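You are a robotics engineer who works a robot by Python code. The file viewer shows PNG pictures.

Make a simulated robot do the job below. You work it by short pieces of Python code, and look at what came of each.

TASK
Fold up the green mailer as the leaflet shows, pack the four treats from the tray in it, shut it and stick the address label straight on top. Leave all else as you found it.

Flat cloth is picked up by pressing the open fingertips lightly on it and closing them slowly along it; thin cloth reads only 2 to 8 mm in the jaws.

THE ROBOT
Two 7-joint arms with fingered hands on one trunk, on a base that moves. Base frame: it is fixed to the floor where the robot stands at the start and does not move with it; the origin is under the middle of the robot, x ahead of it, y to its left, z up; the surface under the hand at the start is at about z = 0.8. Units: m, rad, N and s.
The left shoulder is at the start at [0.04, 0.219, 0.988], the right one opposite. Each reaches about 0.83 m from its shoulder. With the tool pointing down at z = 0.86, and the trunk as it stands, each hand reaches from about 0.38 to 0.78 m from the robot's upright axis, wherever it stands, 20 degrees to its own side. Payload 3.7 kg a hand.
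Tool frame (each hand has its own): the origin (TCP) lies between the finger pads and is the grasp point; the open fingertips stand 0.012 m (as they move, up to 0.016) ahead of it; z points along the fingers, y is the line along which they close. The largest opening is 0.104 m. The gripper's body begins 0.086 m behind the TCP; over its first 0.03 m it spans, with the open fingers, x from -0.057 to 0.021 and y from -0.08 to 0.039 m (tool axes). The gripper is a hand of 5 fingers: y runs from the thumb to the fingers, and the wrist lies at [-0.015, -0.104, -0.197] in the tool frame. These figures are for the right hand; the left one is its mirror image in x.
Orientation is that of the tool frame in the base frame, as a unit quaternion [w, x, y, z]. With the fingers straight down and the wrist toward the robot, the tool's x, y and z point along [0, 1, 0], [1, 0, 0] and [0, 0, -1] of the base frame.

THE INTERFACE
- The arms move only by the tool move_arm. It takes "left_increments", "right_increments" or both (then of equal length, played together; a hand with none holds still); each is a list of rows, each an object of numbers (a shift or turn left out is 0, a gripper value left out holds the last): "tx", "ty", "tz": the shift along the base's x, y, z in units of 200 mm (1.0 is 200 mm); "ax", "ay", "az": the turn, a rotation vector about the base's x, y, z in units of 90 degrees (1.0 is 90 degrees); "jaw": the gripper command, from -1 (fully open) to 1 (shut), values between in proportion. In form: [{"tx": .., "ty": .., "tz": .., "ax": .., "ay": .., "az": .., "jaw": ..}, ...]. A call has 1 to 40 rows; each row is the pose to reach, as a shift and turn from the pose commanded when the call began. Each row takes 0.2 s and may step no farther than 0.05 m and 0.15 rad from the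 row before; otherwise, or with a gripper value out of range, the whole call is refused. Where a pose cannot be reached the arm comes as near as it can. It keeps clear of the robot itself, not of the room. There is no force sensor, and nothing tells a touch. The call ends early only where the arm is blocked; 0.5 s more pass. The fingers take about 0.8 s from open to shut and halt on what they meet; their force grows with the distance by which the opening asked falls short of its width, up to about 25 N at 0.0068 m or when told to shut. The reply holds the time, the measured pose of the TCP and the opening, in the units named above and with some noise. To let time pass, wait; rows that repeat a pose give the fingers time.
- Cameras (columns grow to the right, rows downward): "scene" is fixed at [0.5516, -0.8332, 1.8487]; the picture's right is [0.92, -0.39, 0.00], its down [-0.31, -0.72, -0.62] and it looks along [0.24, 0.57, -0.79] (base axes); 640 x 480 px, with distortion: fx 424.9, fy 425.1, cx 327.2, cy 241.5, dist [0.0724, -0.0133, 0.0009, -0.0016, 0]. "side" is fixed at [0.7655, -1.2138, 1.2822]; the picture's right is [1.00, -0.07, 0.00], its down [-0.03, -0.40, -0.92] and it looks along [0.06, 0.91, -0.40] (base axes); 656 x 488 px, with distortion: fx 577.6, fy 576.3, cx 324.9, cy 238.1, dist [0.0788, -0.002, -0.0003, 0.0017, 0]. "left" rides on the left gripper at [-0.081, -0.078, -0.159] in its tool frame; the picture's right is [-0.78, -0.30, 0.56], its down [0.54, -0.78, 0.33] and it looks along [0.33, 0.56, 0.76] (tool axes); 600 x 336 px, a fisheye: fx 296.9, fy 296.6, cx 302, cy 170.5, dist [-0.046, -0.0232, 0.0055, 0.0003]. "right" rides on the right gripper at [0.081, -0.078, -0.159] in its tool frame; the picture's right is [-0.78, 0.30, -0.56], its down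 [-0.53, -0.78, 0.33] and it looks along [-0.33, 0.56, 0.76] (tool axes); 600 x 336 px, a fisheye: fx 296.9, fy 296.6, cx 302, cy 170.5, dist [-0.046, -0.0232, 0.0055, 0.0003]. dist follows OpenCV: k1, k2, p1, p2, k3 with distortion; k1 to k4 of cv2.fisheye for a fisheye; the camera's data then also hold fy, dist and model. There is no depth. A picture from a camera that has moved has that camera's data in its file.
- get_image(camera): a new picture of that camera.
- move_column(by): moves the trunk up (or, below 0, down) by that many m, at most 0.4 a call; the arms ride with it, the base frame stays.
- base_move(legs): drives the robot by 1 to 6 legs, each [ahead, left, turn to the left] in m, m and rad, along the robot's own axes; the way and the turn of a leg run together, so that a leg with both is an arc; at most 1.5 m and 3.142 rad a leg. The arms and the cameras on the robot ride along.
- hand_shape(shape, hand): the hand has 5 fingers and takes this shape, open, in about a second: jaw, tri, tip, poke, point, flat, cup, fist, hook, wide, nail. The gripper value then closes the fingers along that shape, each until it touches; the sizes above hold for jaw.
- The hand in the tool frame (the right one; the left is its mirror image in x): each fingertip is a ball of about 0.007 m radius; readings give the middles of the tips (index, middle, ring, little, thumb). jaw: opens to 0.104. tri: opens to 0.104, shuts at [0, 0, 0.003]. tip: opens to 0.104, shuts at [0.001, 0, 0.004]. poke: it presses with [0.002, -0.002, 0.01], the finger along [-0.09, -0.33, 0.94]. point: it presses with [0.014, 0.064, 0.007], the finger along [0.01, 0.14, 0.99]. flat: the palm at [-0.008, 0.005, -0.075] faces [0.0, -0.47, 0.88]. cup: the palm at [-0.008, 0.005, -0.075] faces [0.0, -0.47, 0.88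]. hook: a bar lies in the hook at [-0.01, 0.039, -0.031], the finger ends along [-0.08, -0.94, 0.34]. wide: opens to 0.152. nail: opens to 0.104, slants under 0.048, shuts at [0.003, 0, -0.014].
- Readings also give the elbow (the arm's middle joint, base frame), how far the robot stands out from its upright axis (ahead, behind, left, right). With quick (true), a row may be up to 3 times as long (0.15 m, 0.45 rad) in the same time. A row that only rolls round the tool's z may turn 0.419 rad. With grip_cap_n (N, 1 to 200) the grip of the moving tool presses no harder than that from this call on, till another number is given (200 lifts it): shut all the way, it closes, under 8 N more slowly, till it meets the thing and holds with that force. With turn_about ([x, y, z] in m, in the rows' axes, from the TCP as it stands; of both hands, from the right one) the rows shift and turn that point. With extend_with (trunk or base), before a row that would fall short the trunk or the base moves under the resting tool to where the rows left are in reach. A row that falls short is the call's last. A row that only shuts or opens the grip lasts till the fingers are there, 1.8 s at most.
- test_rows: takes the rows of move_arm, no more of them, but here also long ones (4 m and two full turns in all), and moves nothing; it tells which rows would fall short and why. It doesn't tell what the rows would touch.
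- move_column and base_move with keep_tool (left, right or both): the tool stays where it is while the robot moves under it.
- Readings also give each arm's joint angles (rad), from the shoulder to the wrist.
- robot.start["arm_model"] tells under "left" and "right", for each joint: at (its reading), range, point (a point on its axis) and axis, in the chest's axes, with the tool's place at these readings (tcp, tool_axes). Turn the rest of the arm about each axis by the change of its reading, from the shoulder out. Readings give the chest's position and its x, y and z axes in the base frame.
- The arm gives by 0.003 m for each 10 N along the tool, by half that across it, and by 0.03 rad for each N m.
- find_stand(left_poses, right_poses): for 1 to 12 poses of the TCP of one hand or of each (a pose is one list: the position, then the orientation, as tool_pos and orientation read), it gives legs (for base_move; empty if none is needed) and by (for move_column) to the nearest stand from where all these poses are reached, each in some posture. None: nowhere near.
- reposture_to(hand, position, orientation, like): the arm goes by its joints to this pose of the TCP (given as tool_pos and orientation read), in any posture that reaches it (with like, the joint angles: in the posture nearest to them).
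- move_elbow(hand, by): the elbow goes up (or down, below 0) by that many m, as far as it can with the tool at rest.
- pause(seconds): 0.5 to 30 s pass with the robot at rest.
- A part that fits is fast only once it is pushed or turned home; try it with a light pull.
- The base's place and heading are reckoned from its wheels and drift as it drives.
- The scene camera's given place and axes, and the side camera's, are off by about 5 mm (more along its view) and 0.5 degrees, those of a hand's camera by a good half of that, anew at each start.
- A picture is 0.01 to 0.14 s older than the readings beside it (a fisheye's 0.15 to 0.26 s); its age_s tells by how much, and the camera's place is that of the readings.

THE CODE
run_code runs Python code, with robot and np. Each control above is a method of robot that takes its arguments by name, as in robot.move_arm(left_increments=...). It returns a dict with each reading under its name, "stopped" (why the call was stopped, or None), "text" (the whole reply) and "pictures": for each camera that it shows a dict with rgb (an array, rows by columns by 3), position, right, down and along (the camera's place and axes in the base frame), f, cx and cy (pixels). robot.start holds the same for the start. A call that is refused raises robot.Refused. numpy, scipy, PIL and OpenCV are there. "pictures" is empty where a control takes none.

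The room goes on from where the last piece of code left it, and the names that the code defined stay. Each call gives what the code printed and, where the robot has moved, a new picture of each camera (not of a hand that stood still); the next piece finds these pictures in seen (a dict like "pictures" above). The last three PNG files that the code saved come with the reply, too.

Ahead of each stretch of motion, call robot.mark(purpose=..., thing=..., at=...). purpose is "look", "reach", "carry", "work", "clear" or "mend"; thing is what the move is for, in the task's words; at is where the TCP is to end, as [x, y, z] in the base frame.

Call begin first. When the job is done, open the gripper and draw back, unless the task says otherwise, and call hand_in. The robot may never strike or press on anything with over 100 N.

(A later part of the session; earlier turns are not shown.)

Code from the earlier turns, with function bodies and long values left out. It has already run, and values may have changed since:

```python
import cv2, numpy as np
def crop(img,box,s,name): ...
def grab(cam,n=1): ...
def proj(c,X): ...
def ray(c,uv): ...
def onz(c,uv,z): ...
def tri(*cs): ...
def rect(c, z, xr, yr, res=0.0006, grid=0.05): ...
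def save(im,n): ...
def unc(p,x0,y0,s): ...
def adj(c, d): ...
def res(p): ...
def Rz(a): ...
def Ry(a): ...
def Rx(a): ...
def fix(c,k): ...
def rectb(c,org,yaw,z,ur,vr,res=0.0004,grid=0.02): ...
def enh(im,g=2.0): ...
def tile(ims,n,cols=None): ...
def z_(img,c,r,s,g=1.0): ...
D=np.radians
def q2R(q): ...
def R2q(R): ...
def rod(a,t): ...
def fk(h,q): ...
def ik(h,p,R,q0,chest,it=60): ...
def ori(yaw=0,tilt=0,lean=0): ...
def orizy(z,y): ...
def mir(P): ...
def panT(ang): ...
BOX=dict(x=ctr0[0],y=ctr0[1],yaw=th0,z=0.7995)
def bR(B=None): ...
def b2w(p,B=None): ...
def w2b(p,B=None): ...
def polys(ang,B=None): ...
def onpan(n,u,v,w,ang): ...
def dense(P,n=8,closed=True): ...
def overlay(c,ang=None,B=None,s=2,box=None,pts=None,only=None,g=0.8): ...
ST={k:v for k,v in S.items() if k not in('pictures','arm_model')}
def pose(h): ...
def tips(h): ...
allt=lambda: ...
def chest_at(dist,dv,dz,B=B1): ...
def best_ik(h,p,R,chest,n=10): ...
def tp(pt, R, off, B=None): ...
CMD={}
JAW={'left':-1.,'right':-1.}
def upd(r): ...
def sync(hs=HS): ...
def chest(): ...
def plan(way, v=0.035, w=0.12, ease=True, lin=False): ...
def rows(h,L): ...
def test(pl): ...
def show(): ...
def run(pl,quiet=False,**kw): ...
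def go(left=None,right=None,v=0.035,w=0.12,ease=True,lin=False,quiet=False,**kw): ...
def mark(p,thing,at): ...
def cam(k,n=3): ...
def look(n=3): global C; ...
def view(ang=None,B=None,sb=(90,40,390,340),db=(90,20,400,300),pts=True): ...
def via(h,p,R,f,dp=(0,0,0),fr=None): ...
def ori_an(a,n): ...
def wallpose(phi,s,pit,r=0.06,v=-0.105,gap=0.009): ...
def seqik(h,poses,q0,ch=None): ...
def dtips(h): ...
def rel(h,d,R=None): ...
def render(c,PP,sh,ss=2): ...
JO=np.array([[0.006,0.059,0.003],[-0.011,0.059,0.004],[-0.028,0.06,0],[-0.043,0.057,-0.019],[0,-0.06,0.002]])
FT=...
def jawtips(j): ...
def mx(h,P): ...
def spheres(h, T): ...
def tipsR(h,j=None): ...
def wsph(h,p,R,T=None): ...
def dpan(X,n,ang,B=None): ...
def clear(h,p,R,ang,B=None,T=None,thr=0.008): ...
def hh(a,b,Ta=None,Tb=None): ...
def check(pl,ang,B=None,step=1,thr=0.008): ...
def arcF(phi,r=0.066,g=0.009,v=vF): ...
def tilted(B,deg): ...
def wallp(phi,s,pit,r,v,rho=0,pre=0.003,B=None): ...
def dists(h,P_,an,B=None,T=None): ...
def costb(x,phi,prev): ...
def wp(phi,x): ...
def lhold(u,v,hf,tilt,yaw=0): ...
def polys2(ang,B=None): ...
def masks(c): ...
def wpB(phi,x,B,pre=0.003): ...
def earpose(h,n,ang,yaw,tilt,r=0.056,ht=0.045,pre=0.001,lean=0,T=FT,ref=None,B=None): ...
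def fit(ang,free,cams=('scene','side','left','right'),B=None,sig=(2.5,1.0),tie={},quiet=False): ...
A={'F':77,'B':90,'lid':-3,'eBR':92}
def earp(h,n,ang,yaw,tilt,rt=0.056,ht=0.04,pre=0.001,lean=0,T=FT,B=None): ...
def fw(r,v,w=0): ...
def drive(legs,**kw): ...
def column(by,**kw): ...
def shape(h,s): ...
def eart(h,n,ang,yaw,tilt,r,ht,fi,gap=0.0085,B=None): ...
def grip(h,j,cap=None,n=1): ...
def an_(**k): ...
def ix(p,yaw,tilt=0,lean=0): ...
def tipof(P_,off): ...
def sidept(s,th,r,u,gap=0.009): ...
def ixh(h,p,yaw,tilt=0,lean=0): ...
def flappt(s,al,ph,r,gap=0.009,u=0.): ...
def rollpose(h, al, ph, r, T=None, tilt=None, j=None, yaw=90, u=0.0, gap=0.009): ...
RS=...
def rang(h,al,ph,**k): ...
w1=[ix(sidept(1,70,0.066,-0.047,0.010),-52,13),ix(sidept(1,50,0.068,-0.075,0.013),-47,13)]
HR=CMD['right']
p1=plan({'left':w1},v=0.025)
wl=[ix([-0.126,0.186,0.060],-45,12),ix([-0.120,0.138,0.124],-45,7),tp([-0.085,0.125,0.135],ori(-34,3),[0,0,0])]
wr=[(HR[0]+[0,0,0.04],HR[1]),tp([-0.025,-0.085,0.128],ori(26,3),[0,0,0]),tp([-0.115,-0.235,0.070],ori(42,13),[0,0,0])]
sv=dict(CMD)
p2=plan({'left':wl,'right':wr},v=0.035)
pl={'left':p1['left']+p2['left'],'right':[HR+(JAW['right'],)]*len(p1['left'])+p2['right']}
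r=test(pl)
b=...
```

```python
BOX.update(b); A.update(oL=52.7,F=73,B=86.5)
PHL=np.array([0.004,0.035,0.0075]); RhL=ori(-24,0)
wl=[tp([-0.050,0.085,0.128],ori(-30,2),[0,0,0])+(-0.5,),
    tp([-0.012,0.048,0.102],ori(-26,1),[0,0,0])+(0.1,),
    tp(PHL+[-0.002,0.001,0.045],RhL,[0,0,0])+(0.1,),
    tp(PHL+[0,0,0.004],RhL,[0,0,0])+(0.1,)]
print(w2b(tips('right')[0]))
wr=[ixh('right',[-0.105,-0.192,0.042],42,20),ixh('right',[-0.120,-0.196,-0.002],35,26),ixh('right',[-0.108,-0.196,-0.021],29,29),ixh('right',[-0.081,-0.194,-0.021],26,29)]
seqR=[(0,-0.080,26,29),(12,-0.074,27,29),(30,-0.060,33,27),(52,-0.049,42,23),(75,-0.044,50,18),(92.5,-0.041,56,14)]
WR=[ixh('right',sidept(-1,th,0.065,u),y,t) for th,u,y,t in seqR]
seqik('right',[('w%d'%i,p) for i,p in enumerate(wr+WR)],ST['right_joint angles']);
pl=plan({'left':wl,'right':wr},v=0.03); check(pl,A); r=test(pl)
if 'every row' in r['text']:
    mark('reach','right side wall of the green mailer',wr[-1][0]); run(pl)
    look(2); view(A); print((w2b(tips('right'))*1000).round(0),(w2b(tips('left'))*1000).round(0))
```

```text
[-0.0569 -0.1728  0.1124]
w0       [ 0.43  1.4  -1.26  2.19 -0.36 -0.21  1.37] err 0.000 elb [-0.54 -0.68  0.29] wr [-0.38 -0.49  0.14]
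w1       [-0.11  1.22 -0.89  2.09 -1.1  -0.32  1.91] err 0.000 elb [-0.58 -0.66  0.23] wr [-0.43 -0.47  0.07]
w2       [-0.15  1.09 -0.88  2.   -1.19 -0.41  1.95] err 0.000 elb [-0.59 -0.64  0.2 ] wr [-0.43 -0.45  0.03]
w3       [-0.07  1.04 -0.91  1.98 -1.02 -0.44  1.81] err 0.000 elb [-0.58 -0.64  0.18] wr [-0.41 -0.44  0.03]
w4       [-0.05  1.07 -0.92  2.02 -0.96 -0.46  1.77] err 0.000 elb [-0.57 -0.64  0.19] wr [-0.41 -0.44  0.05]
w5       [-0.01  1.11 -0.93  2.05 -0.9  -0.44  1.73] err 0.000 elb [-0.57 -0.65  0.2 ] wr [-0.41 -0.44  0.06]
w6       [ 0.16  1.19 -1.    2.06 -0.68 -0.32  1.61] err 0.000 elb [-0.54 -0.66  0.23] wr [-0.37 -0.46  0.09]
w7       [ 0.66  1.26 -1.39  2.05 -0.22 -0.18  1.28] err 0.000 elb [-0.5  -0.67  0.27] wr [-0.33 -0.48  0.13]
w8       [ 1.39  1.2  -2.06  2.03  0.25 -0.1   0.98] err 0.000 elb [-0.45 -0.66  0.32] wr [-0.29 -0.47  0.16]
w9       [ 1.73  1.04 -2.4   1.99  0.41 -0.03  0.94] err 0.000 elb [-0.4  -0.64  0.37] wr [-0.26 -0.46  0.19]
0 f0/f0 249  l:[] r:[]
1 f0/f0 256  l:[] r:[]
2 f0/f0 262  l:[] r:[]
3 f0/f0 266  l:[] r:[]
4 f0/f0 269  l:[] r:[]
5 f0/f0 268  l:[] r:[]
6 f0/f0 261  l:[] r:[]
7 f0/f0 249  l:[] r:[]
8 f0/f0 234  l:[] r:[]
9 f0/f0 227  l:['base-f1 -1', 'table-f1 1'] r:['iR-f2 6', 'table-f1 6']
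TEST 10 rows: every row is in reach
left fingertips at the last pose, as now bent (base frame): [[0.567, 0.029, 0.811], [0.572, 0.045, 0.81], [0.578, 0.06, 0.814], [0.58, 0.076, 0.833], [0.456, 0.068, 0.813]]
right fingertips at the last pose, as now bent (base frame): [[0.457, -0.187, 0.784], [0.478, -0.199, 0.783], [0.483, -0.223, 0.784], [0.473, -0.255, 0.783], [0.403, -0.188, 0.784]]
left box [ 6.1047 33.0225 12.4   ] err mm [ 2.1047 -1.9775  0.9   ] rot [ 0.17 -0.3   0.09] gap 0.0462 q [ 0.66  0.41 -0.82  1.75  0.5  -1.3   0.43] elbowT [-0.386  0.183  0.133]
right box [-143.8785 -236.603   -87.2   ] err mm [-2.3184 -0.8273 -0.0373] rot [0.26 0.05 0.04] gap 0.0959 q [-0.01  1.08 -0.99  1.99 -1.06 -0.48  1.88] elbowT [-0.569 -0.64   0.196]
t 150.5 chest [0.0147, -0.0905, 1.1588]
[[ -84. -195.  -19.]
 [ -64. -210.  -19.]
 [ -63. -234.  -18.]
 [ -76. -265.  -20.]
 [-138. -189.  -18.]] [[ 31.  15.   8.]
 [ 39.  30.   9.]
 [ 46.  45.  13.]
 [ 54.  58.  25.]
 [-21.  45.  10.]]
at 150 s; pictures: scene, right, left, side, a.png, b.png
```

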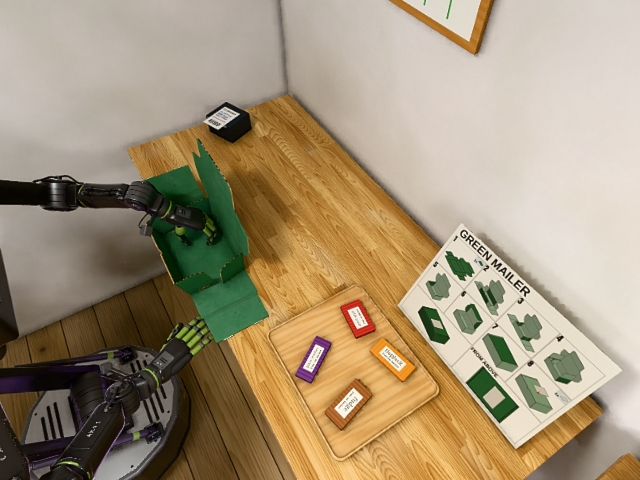

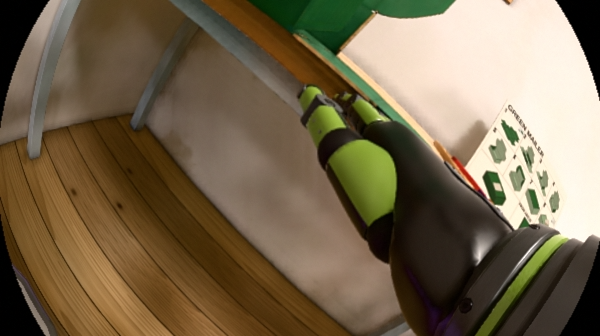

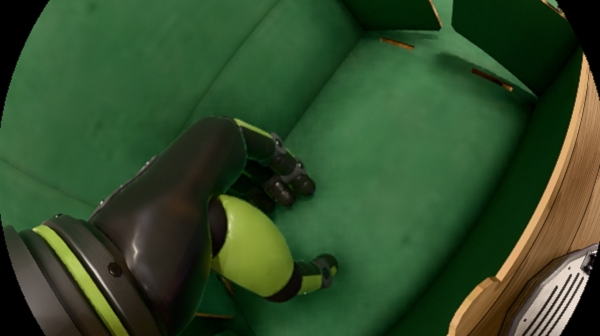

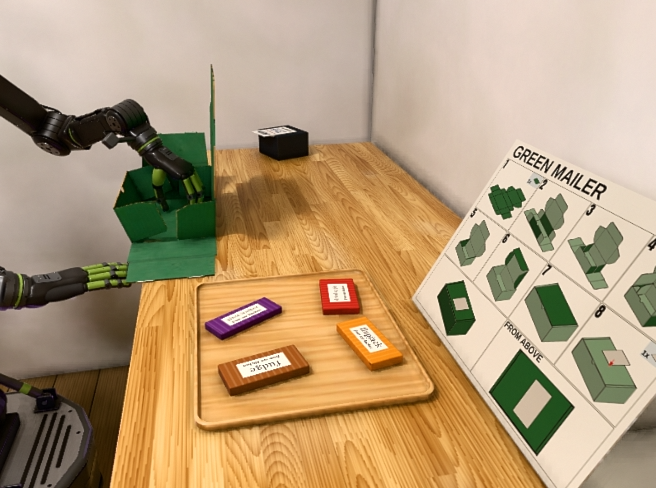

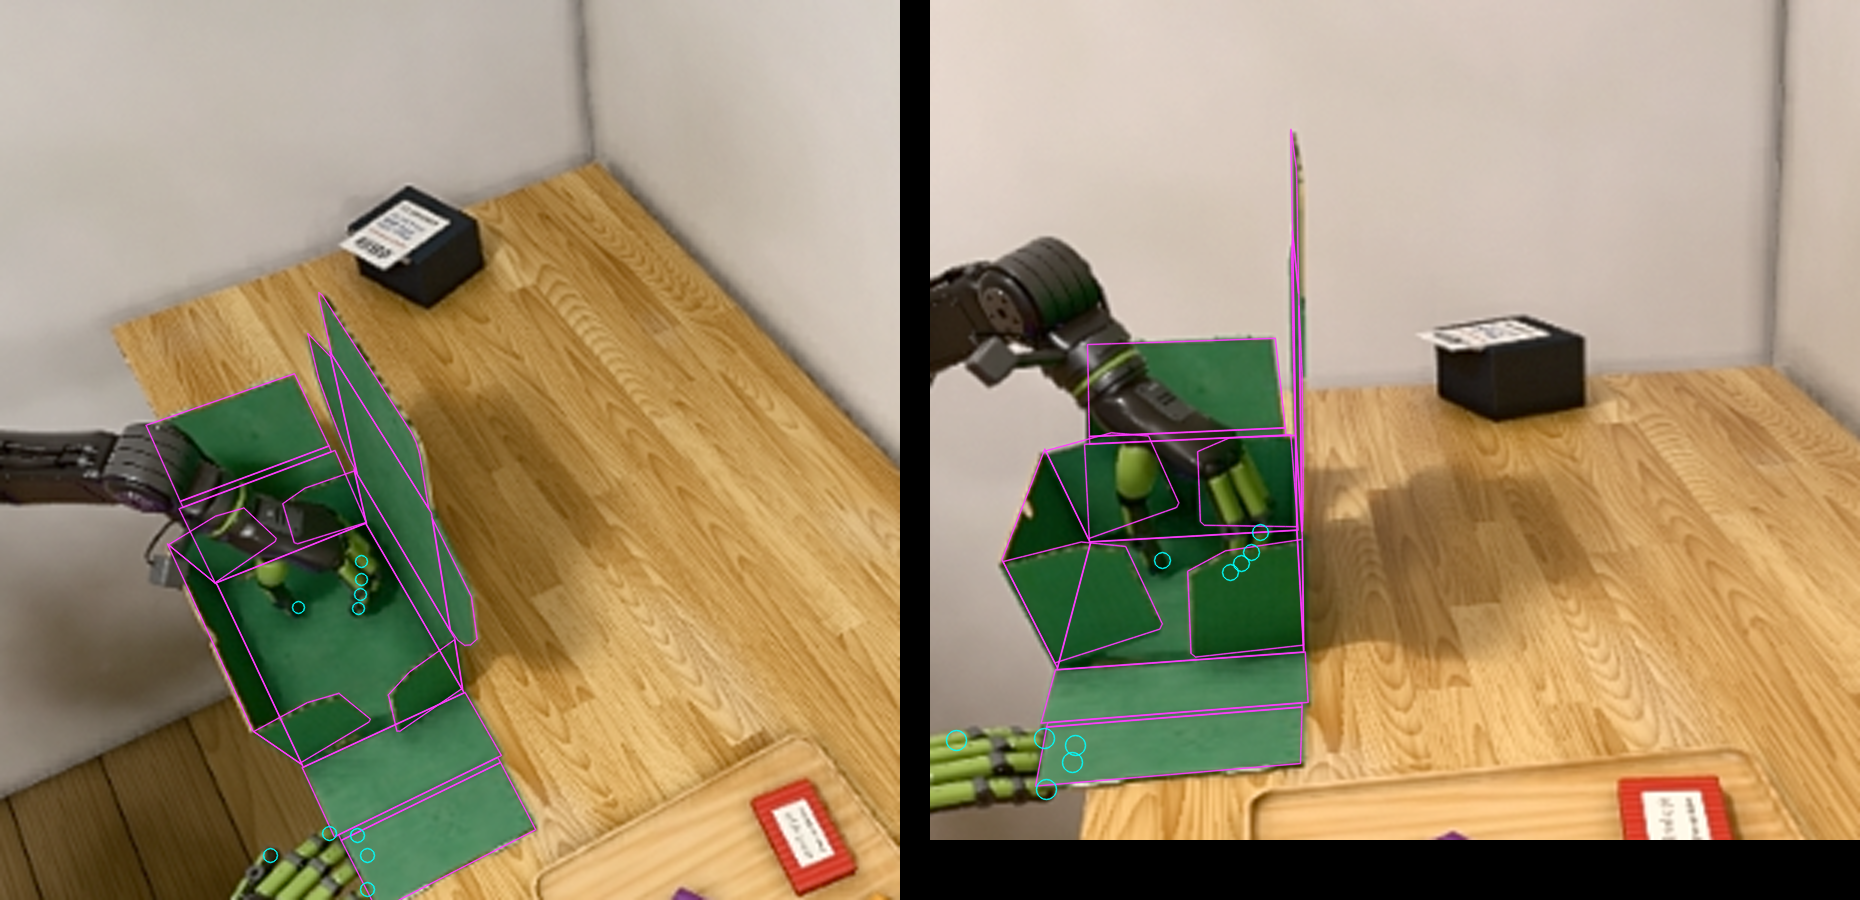

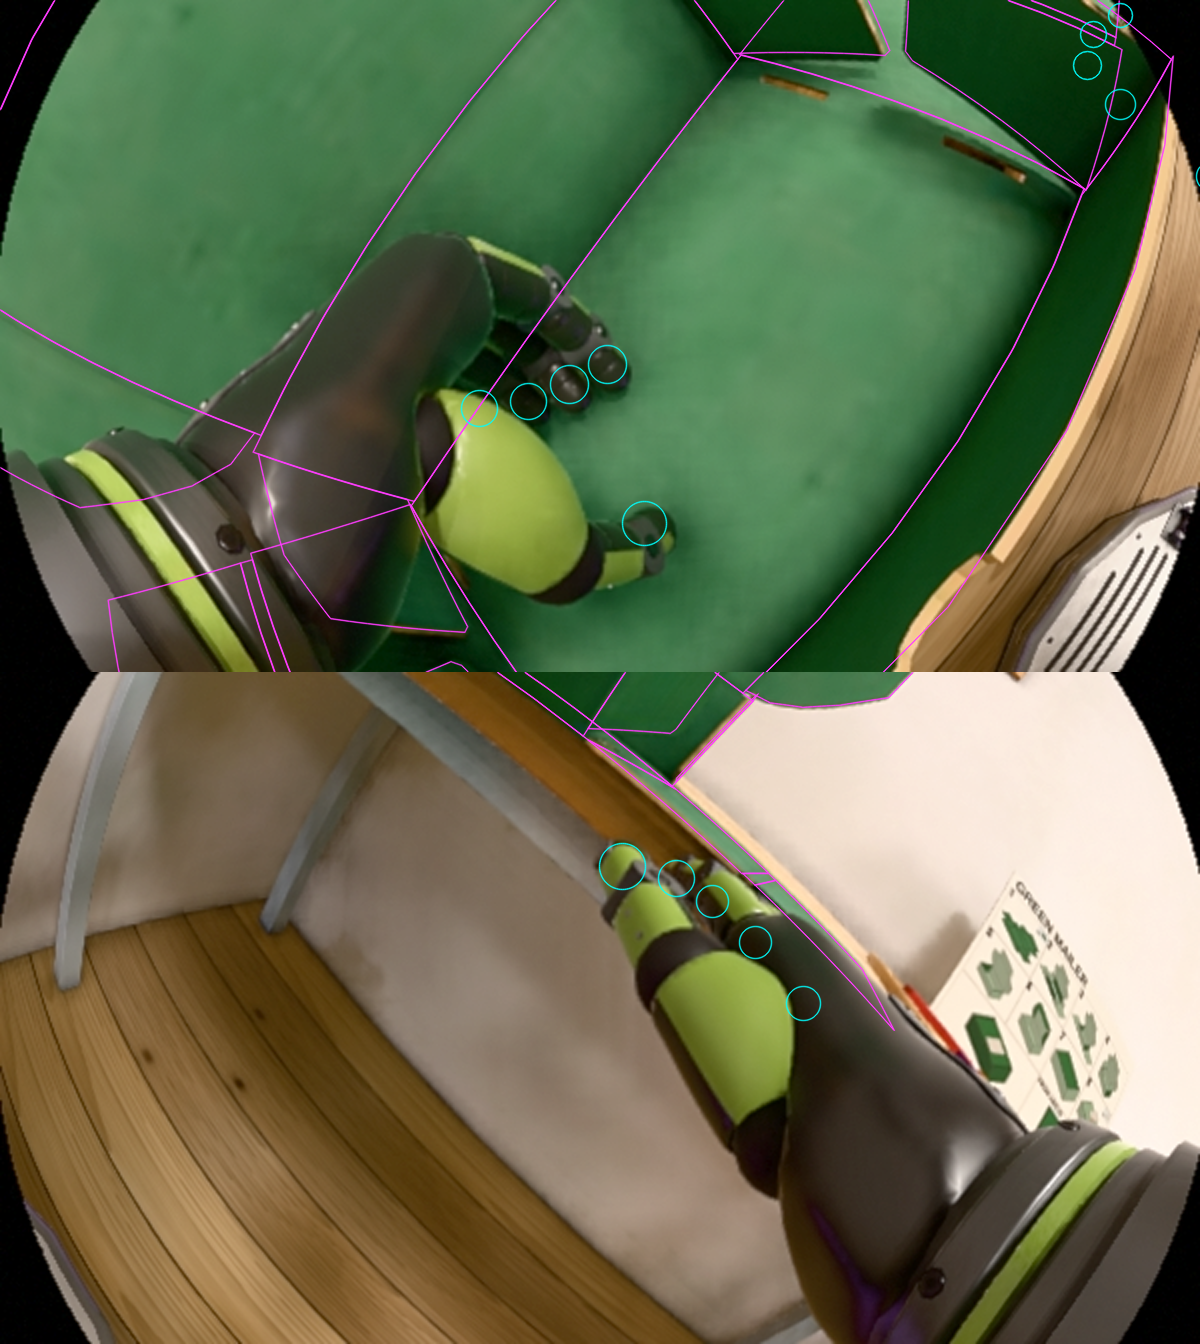

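```python
HL=tp(PHL,RhL,[0,0,0])
pr=plan({'right':WR},v=0.018,w=0.09); N=len(pr['right'])
pre=[(CMD['right'][0]+[0,0,0.004],CMD['right'][1],JAW['right'])]
pl={'right':pre+pr['right'],'left':[HL+(0.1,)]*(N+1)}
r=test(pl)
if 'every row' in r['text']:
    mark('work','right side wall of the green mailer',WR[-1][0]); run(pl)
    look(2); a,b=fit(an_(oR=90,eBR=90,eFR=90),['u','v','yaw','oR'],('scene','side','left')); view(a,b); print((w2b(tips('right'))*1000).round(0))
```

```text
TEST 11 rows: every row is in reach
left fingertips at the last pose, as now bent (base frame): [[0.539, 0.037, 0.806], [0.546, 0.053, 0.807], [0.551, 0.068, 0.81], [0.556, 0.082, 0.822], [0.485, 0.06, 0.808]]
right fingertips at the last pose, as now bent (base frame): [[0.489, -0.123, 0.87], [0.514, -0.123, 0.867], [0.53, -0.141, 0.87], [0.538, -0.173, 0.876], [0.444, -0.149, 0.882]]
left box [ 6.0055 33.0354 12.3   ] err mm [ 2.0055 -1.9646  4.8   ] rot [ 0.17 -0.3   0.09] gap 0.0492 q [ 0.66  0.41 -0.82  1.74  0.5  -1.3   0.43] elbowT [-0.386  0.183  0.133]
right box [ -81.19   -215.9062   20.7   ] err mm [-0.4416 -2.6494  0.4499] rot [ 0.24 -0.18 -0.22] gap 0.0959 q [ 1.74  1.06 -2.42  2.    0.3  -0.02  1.04] elbowT [-0.409 -0.638  0.372]
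t 153.3 chest [0.0151, -0.0907, 1.1595]
cost 241 {'oR': '87.7(1)'} T mm [-100.9 -117.3    0. ] yaw -0.00 pitch 0.0 roll 0.0
[[ -42. -138.   69.]
 [ -17. -140.   66.]
 [  -4. -161.   69.]
 [   0. -193.   74.]
 [ -90. -157.   80.]]
at 153 s; pictures: scene, right, side, a.png, b.png
```

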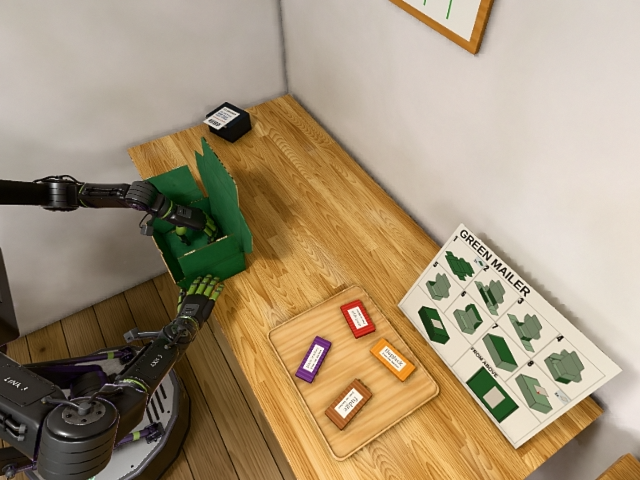

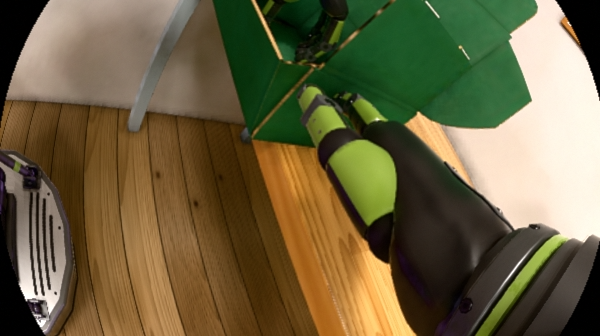

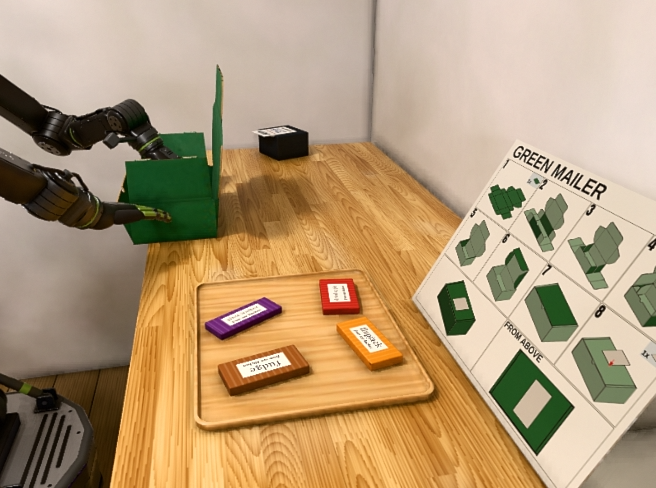

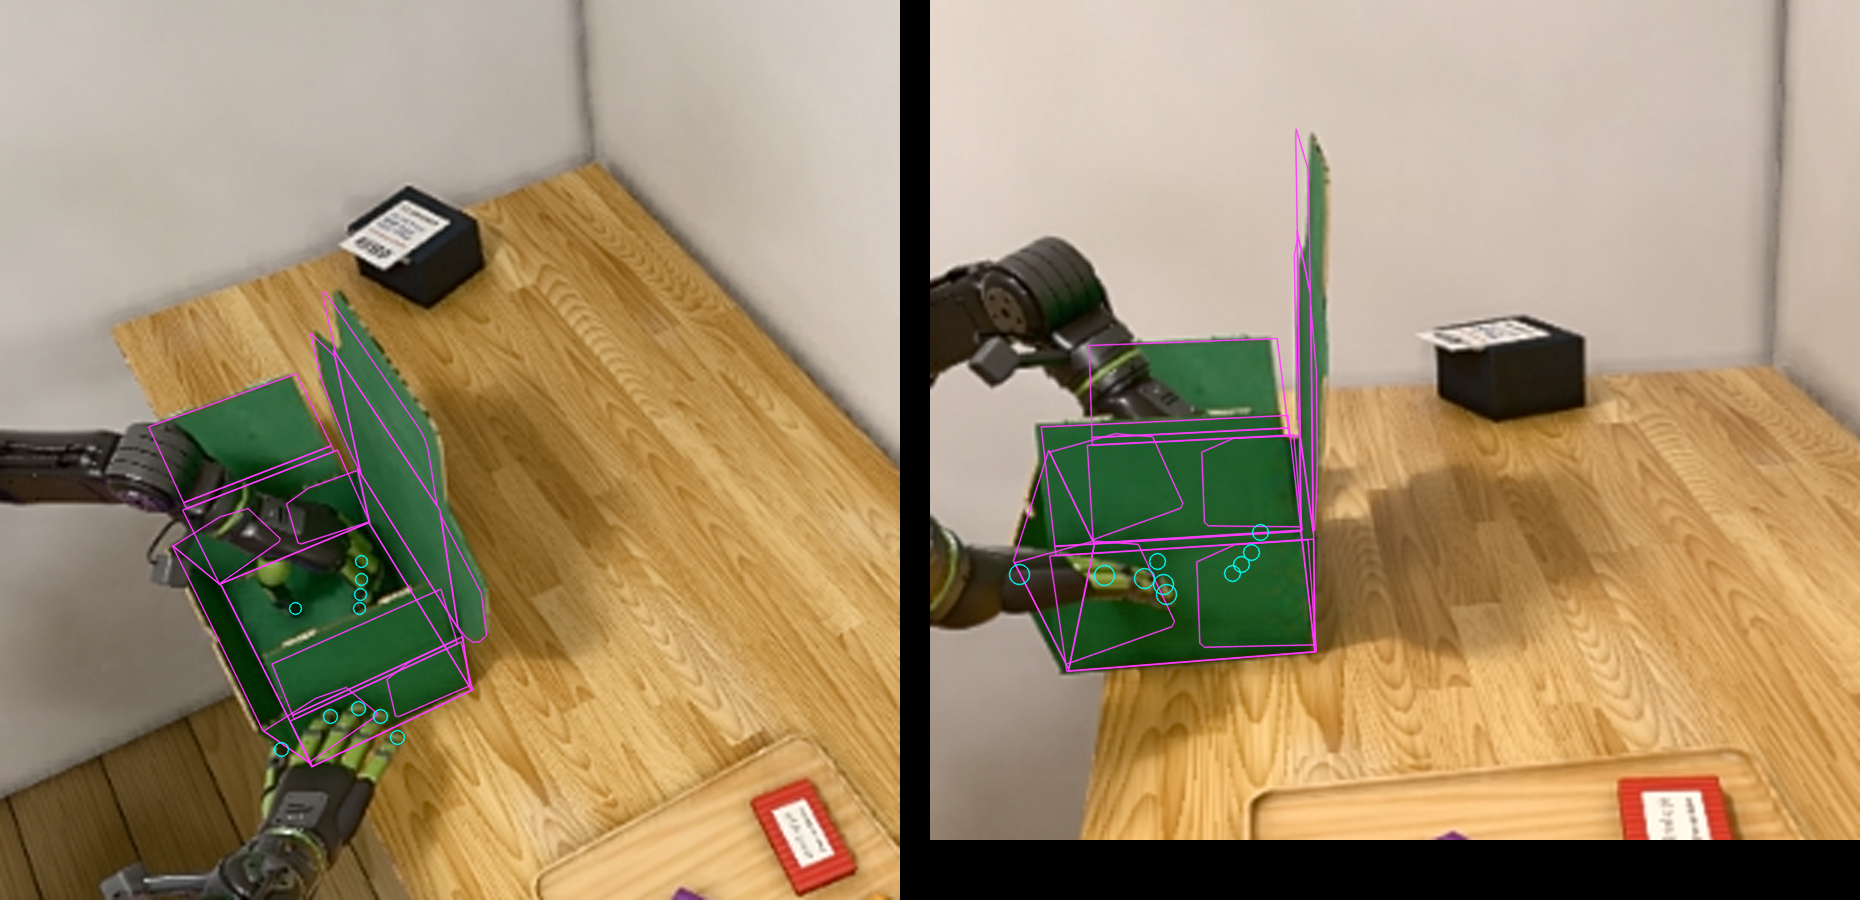

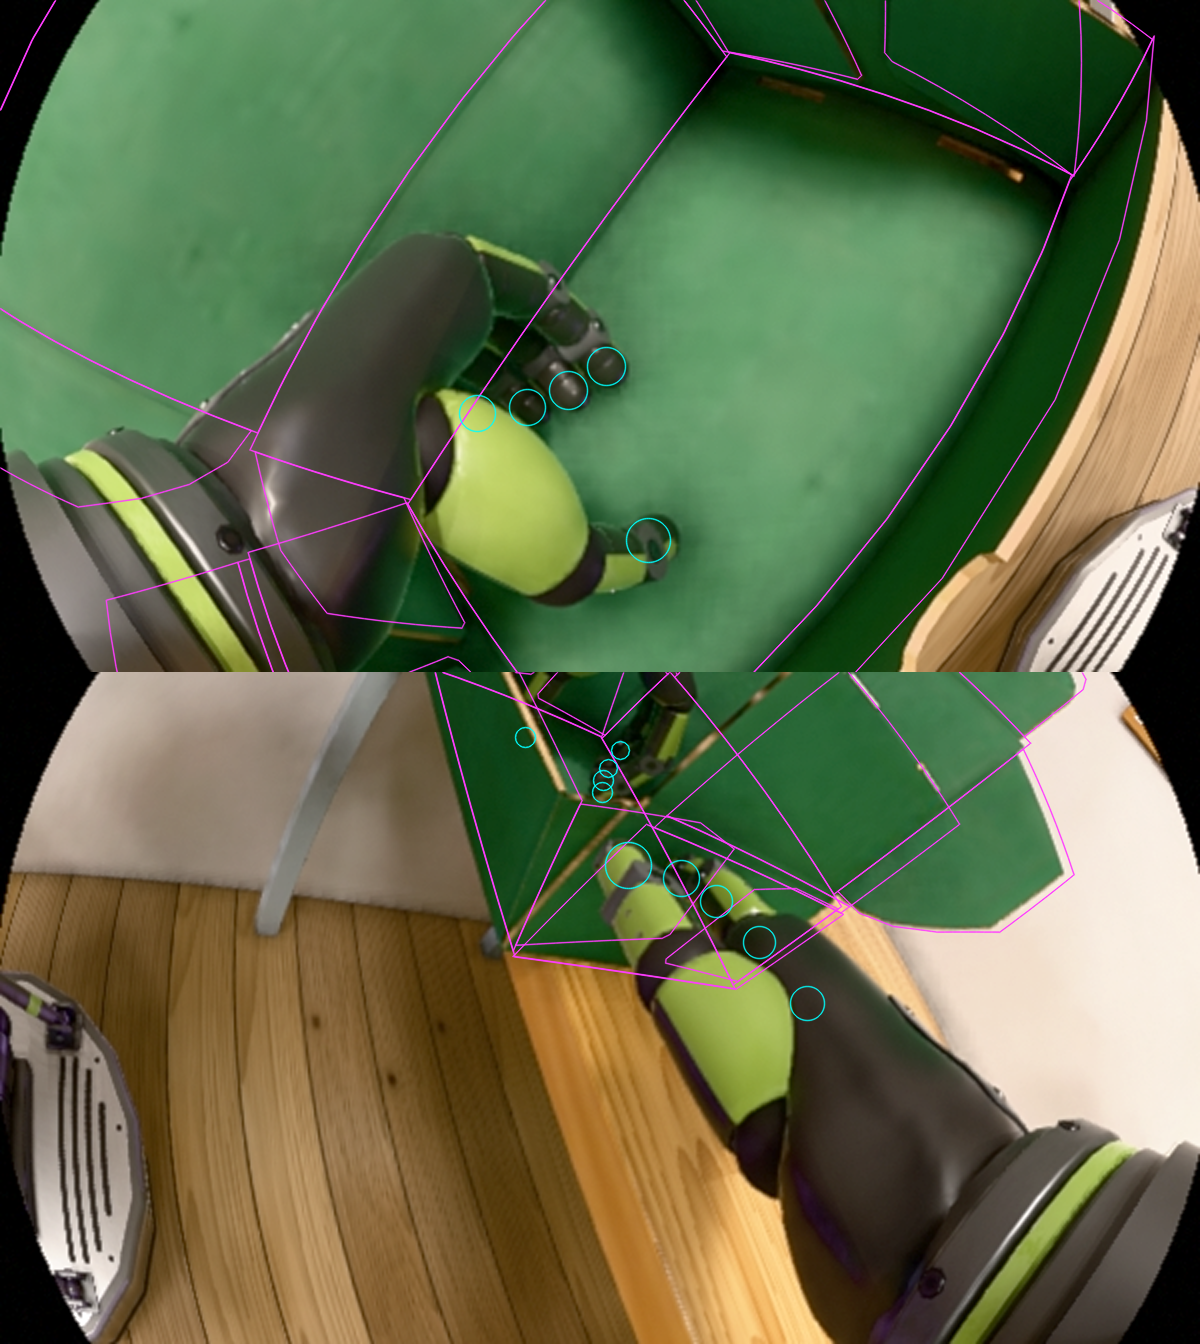

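```python
a,b=fit(an_(oR=90,eBR=90,eFR=90,B=83.5),['u','v','yaw','oR','B','F'],('scene','side','left','right')); view(a,b)
w1=[ixh('right',sidept(-1,70,0.066,-0.041,0.012),58,16),ixh('right',sidept(-1,50,0.075,-0.041,0.022),60,24)]
S0=rollpose('right',*RS[0])
SH=(S0[0]+bR()@np.array([-0.025,-0.045,-0.012]),bR()@ori(58,44))
print('flat at SH',clear('right',*SH,an_(oR=53),None,FT,0.03),'jaw',clear('right',*SH,an_(oR=53),None,JO,0.03))
way=w1+[SH]
pl=plan({'right':way},v=0.03); check(pl,lambda s:an_(oR=max(53,90-110*s)))
full=plan({'right':[x+(-1,) for x in way]+[rollpose('right',*x) for x in RS]},v=0.035,w=0.13); test(full)
seqik('right',[('w%d'%i,p[:2]) for i,p in enumerate(full['right'][::2])],ST['right_joint angles']);
```

```text
cost 98 {'oR': '87.9(1)', 'B': '83.8(0)', 'F': '74.4(0)'} T mm [-105.8 -112.5    0. ] yaw -0.25 pitch 0.0 roll 0.0
flat at SH ['iR-f0 19'] jaw ['iR-f0 30']
0 palm/f1 155  r:[]
1 f0/f1 178  r:[]
2 f0/f1 199  r:[]
3 cam/f0 214  r:[]
4 cam/f0 217  r:[]
5 cam/f0 219  r:['iR-f0 8']
6 cam/f0 220  r:[]
TEST 20 rows: every row is in reach
right fingertips at the last pose, as now bent (base frame): [[0.497, -0.015, 0.861], [0.518, -0.002, 0.855], [0.541, -0.007, 0.86], [0.565, -0.027, 0.871], [0.474, -0.059, 0.882]]
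w0       [ 1.73  1.07 -2.43  1.93  0.29  0.07  1.02] err 0.000 elb [-0.41 -0.64  0.37] wr [-0.26 -0.48  0.18]
w1       [ 1.33  1.2  -2.1   1.68  0.33  0.46  0.78] err 0.000 elb [-0.45 -0.66  0.32] wr [-0.26 -0.55  0.12]
w2       [ 1.32  1.34 -2.    1.69  0.41  0.7   0.74] err 0.000 elb [-0.49 -0.67  0.33] wr [-0.27 -0.6   0.14]
w3       [ 1.27  1.15 -1.96  1.51  0.49  0.92  0.71] err 0.000 elb [-0.44 -0.65  0.31] wr [-0.22 -0.57  0.13]
w4       [ 1.35  0.99 -1.96  1.45  0.42  0.98  0.83] err 0.000 elb [-0.39 -0.63  0.31] wr [-0.17 -0.53  0.15]
w5       [ 1.37  0.78 -1.97  1.31  0.37  1.04  0.91] err 0.000 elb [-0.34 -0.58  0.3 ] wr [-0.12 -0.46  0.15]
w6       [ 1.51  0.68 -2.09  1.32  0.23  0.91  1.05] err 0.000 elb [-0.32 -0.56  0.33] wr [-0.11 -0.43  0.18]
w7       [ 1.68  0.6  -2.25  1.4   0.11  0.73  1.23] err 0.000 elb [-0.31 -0.54  0.38] wr [-0.1  -0.39  0.22]
w8       [ 1.81  0.46 -2.41  1.42  0.    0.62  1.42] err 0.000 elb [-0.29 -0.5   0.41] wr [-0.1  -0.35  0.24]
w9       [ 1.83  0.37 -2.51  1.41 -0.1   0.58  1.54] err 0.000 elb [-0.28 -0.47  0.42] wr [-0.1  -0.34  0.23]
at 153 s; pictures: scene, side, a.png, b.png
```

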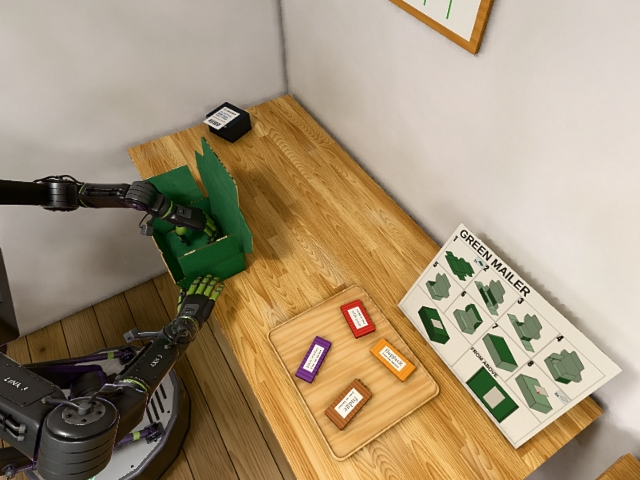

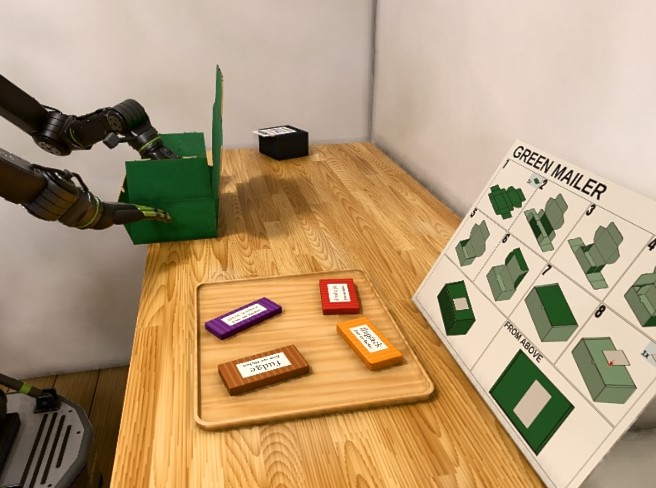

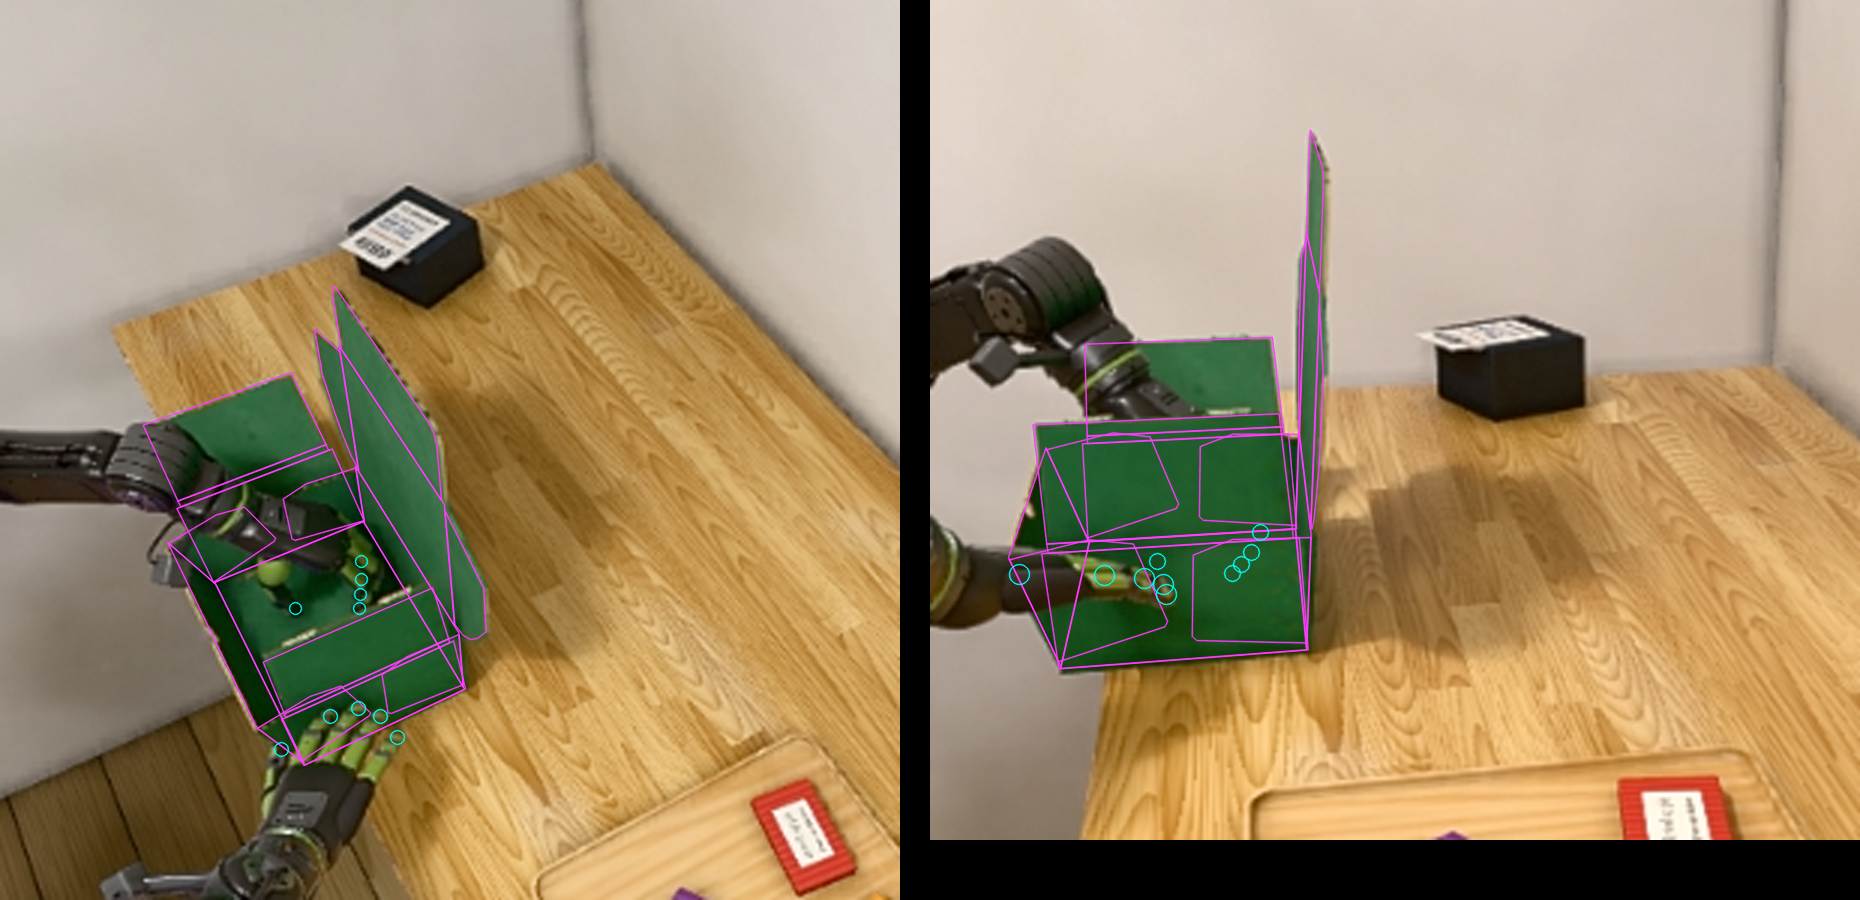

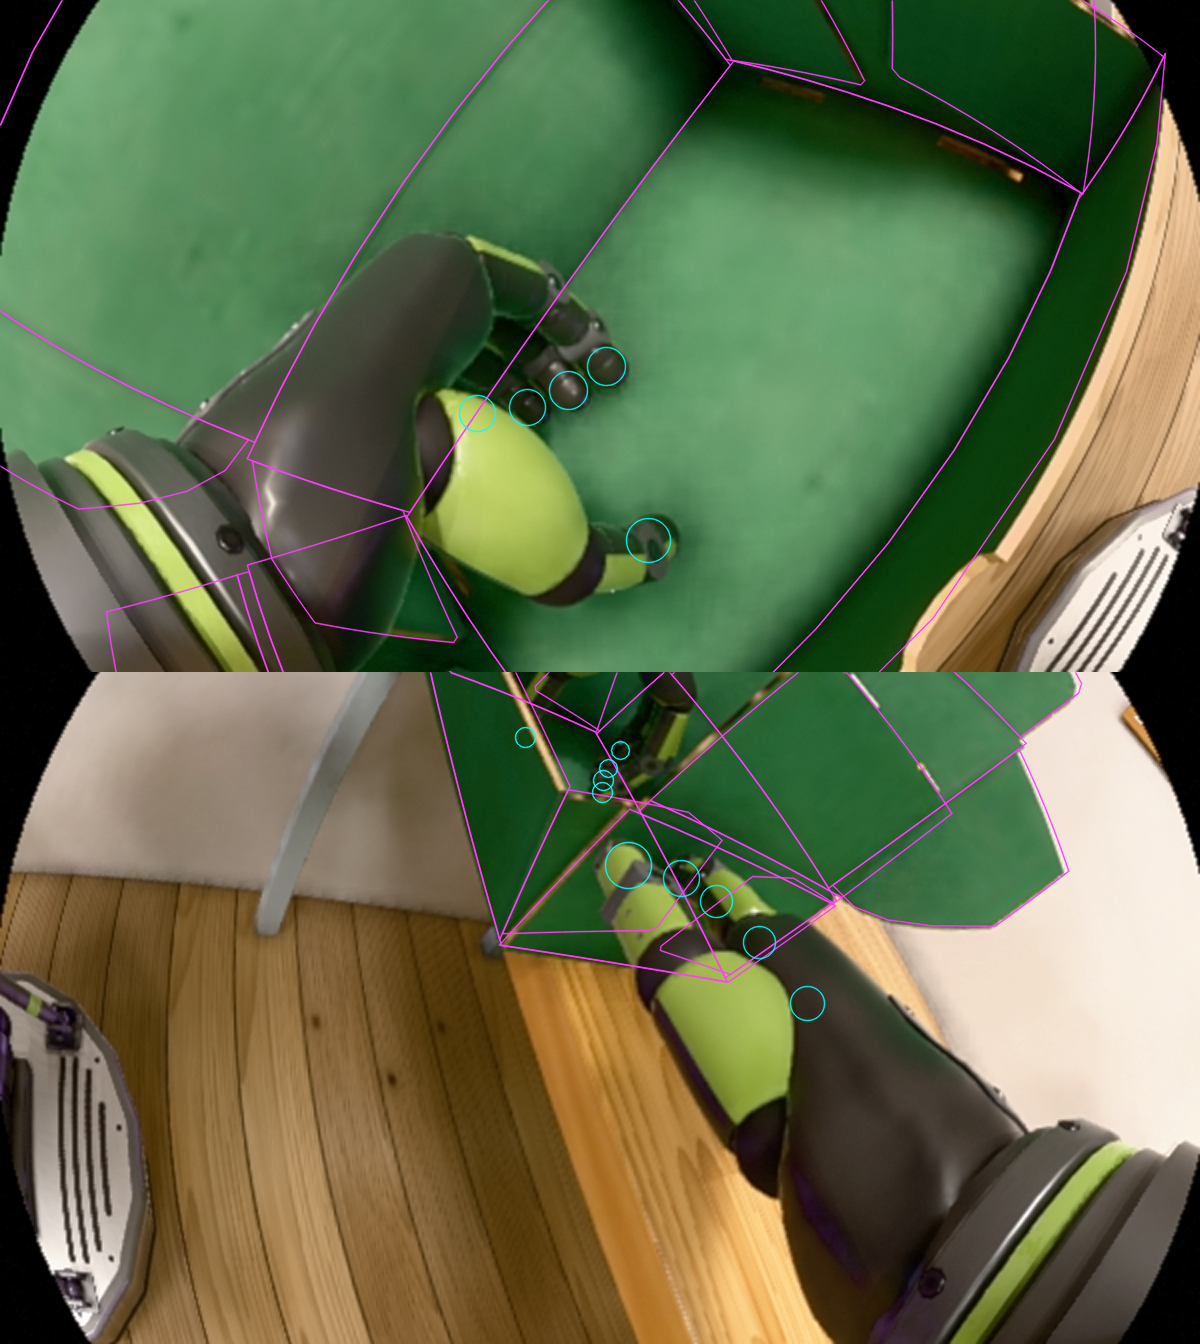

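```python
mark('reach','right inner side flap of the green mailer',SH[0]); run(pl); shape('right','jaw')
look(2); a,b=fit(an_(oR=53,eBR=80,eFR=86,B=85),['u','v','yaw','oR','B','F'],('scene','side','left','right')); view(a,b)
```

```text
left box [ 5.3293 31.7115 13.6   ] err mm [ 1.3293 -3.2885  6.1   ] rot [-0.23 -0.52  0.02] gap 0.0423 q [ 0.66  0.41 -0.82  1.75  0.5  -1.29  0.43] elbowT [-0.383  0.186  0.134]
right box [ -60.6344 -305.299    74.9   ] err mm [-0.6697 -3.2634  1.7459] rot [ 0.1  -0.15 -0.11] gap 0.0959 q [ 1.28  1.35 -1.96  1.68  0.43  0.74  0.72] elbowT [-0.496 -0.675  0.326]
t 155.2 chest [0.0153, -0.0911, 1.1601]
cost 88 {'oR': '54.0(0)', 'B': '83.8(0)', 'F': '74.4(0)'} T mm [-106.1 -114.8    0. ] yaw -0.48 pitch 0.0 roll 0.0
at 156 s; pictures: scene, right, left, side, a.png, b.png
```

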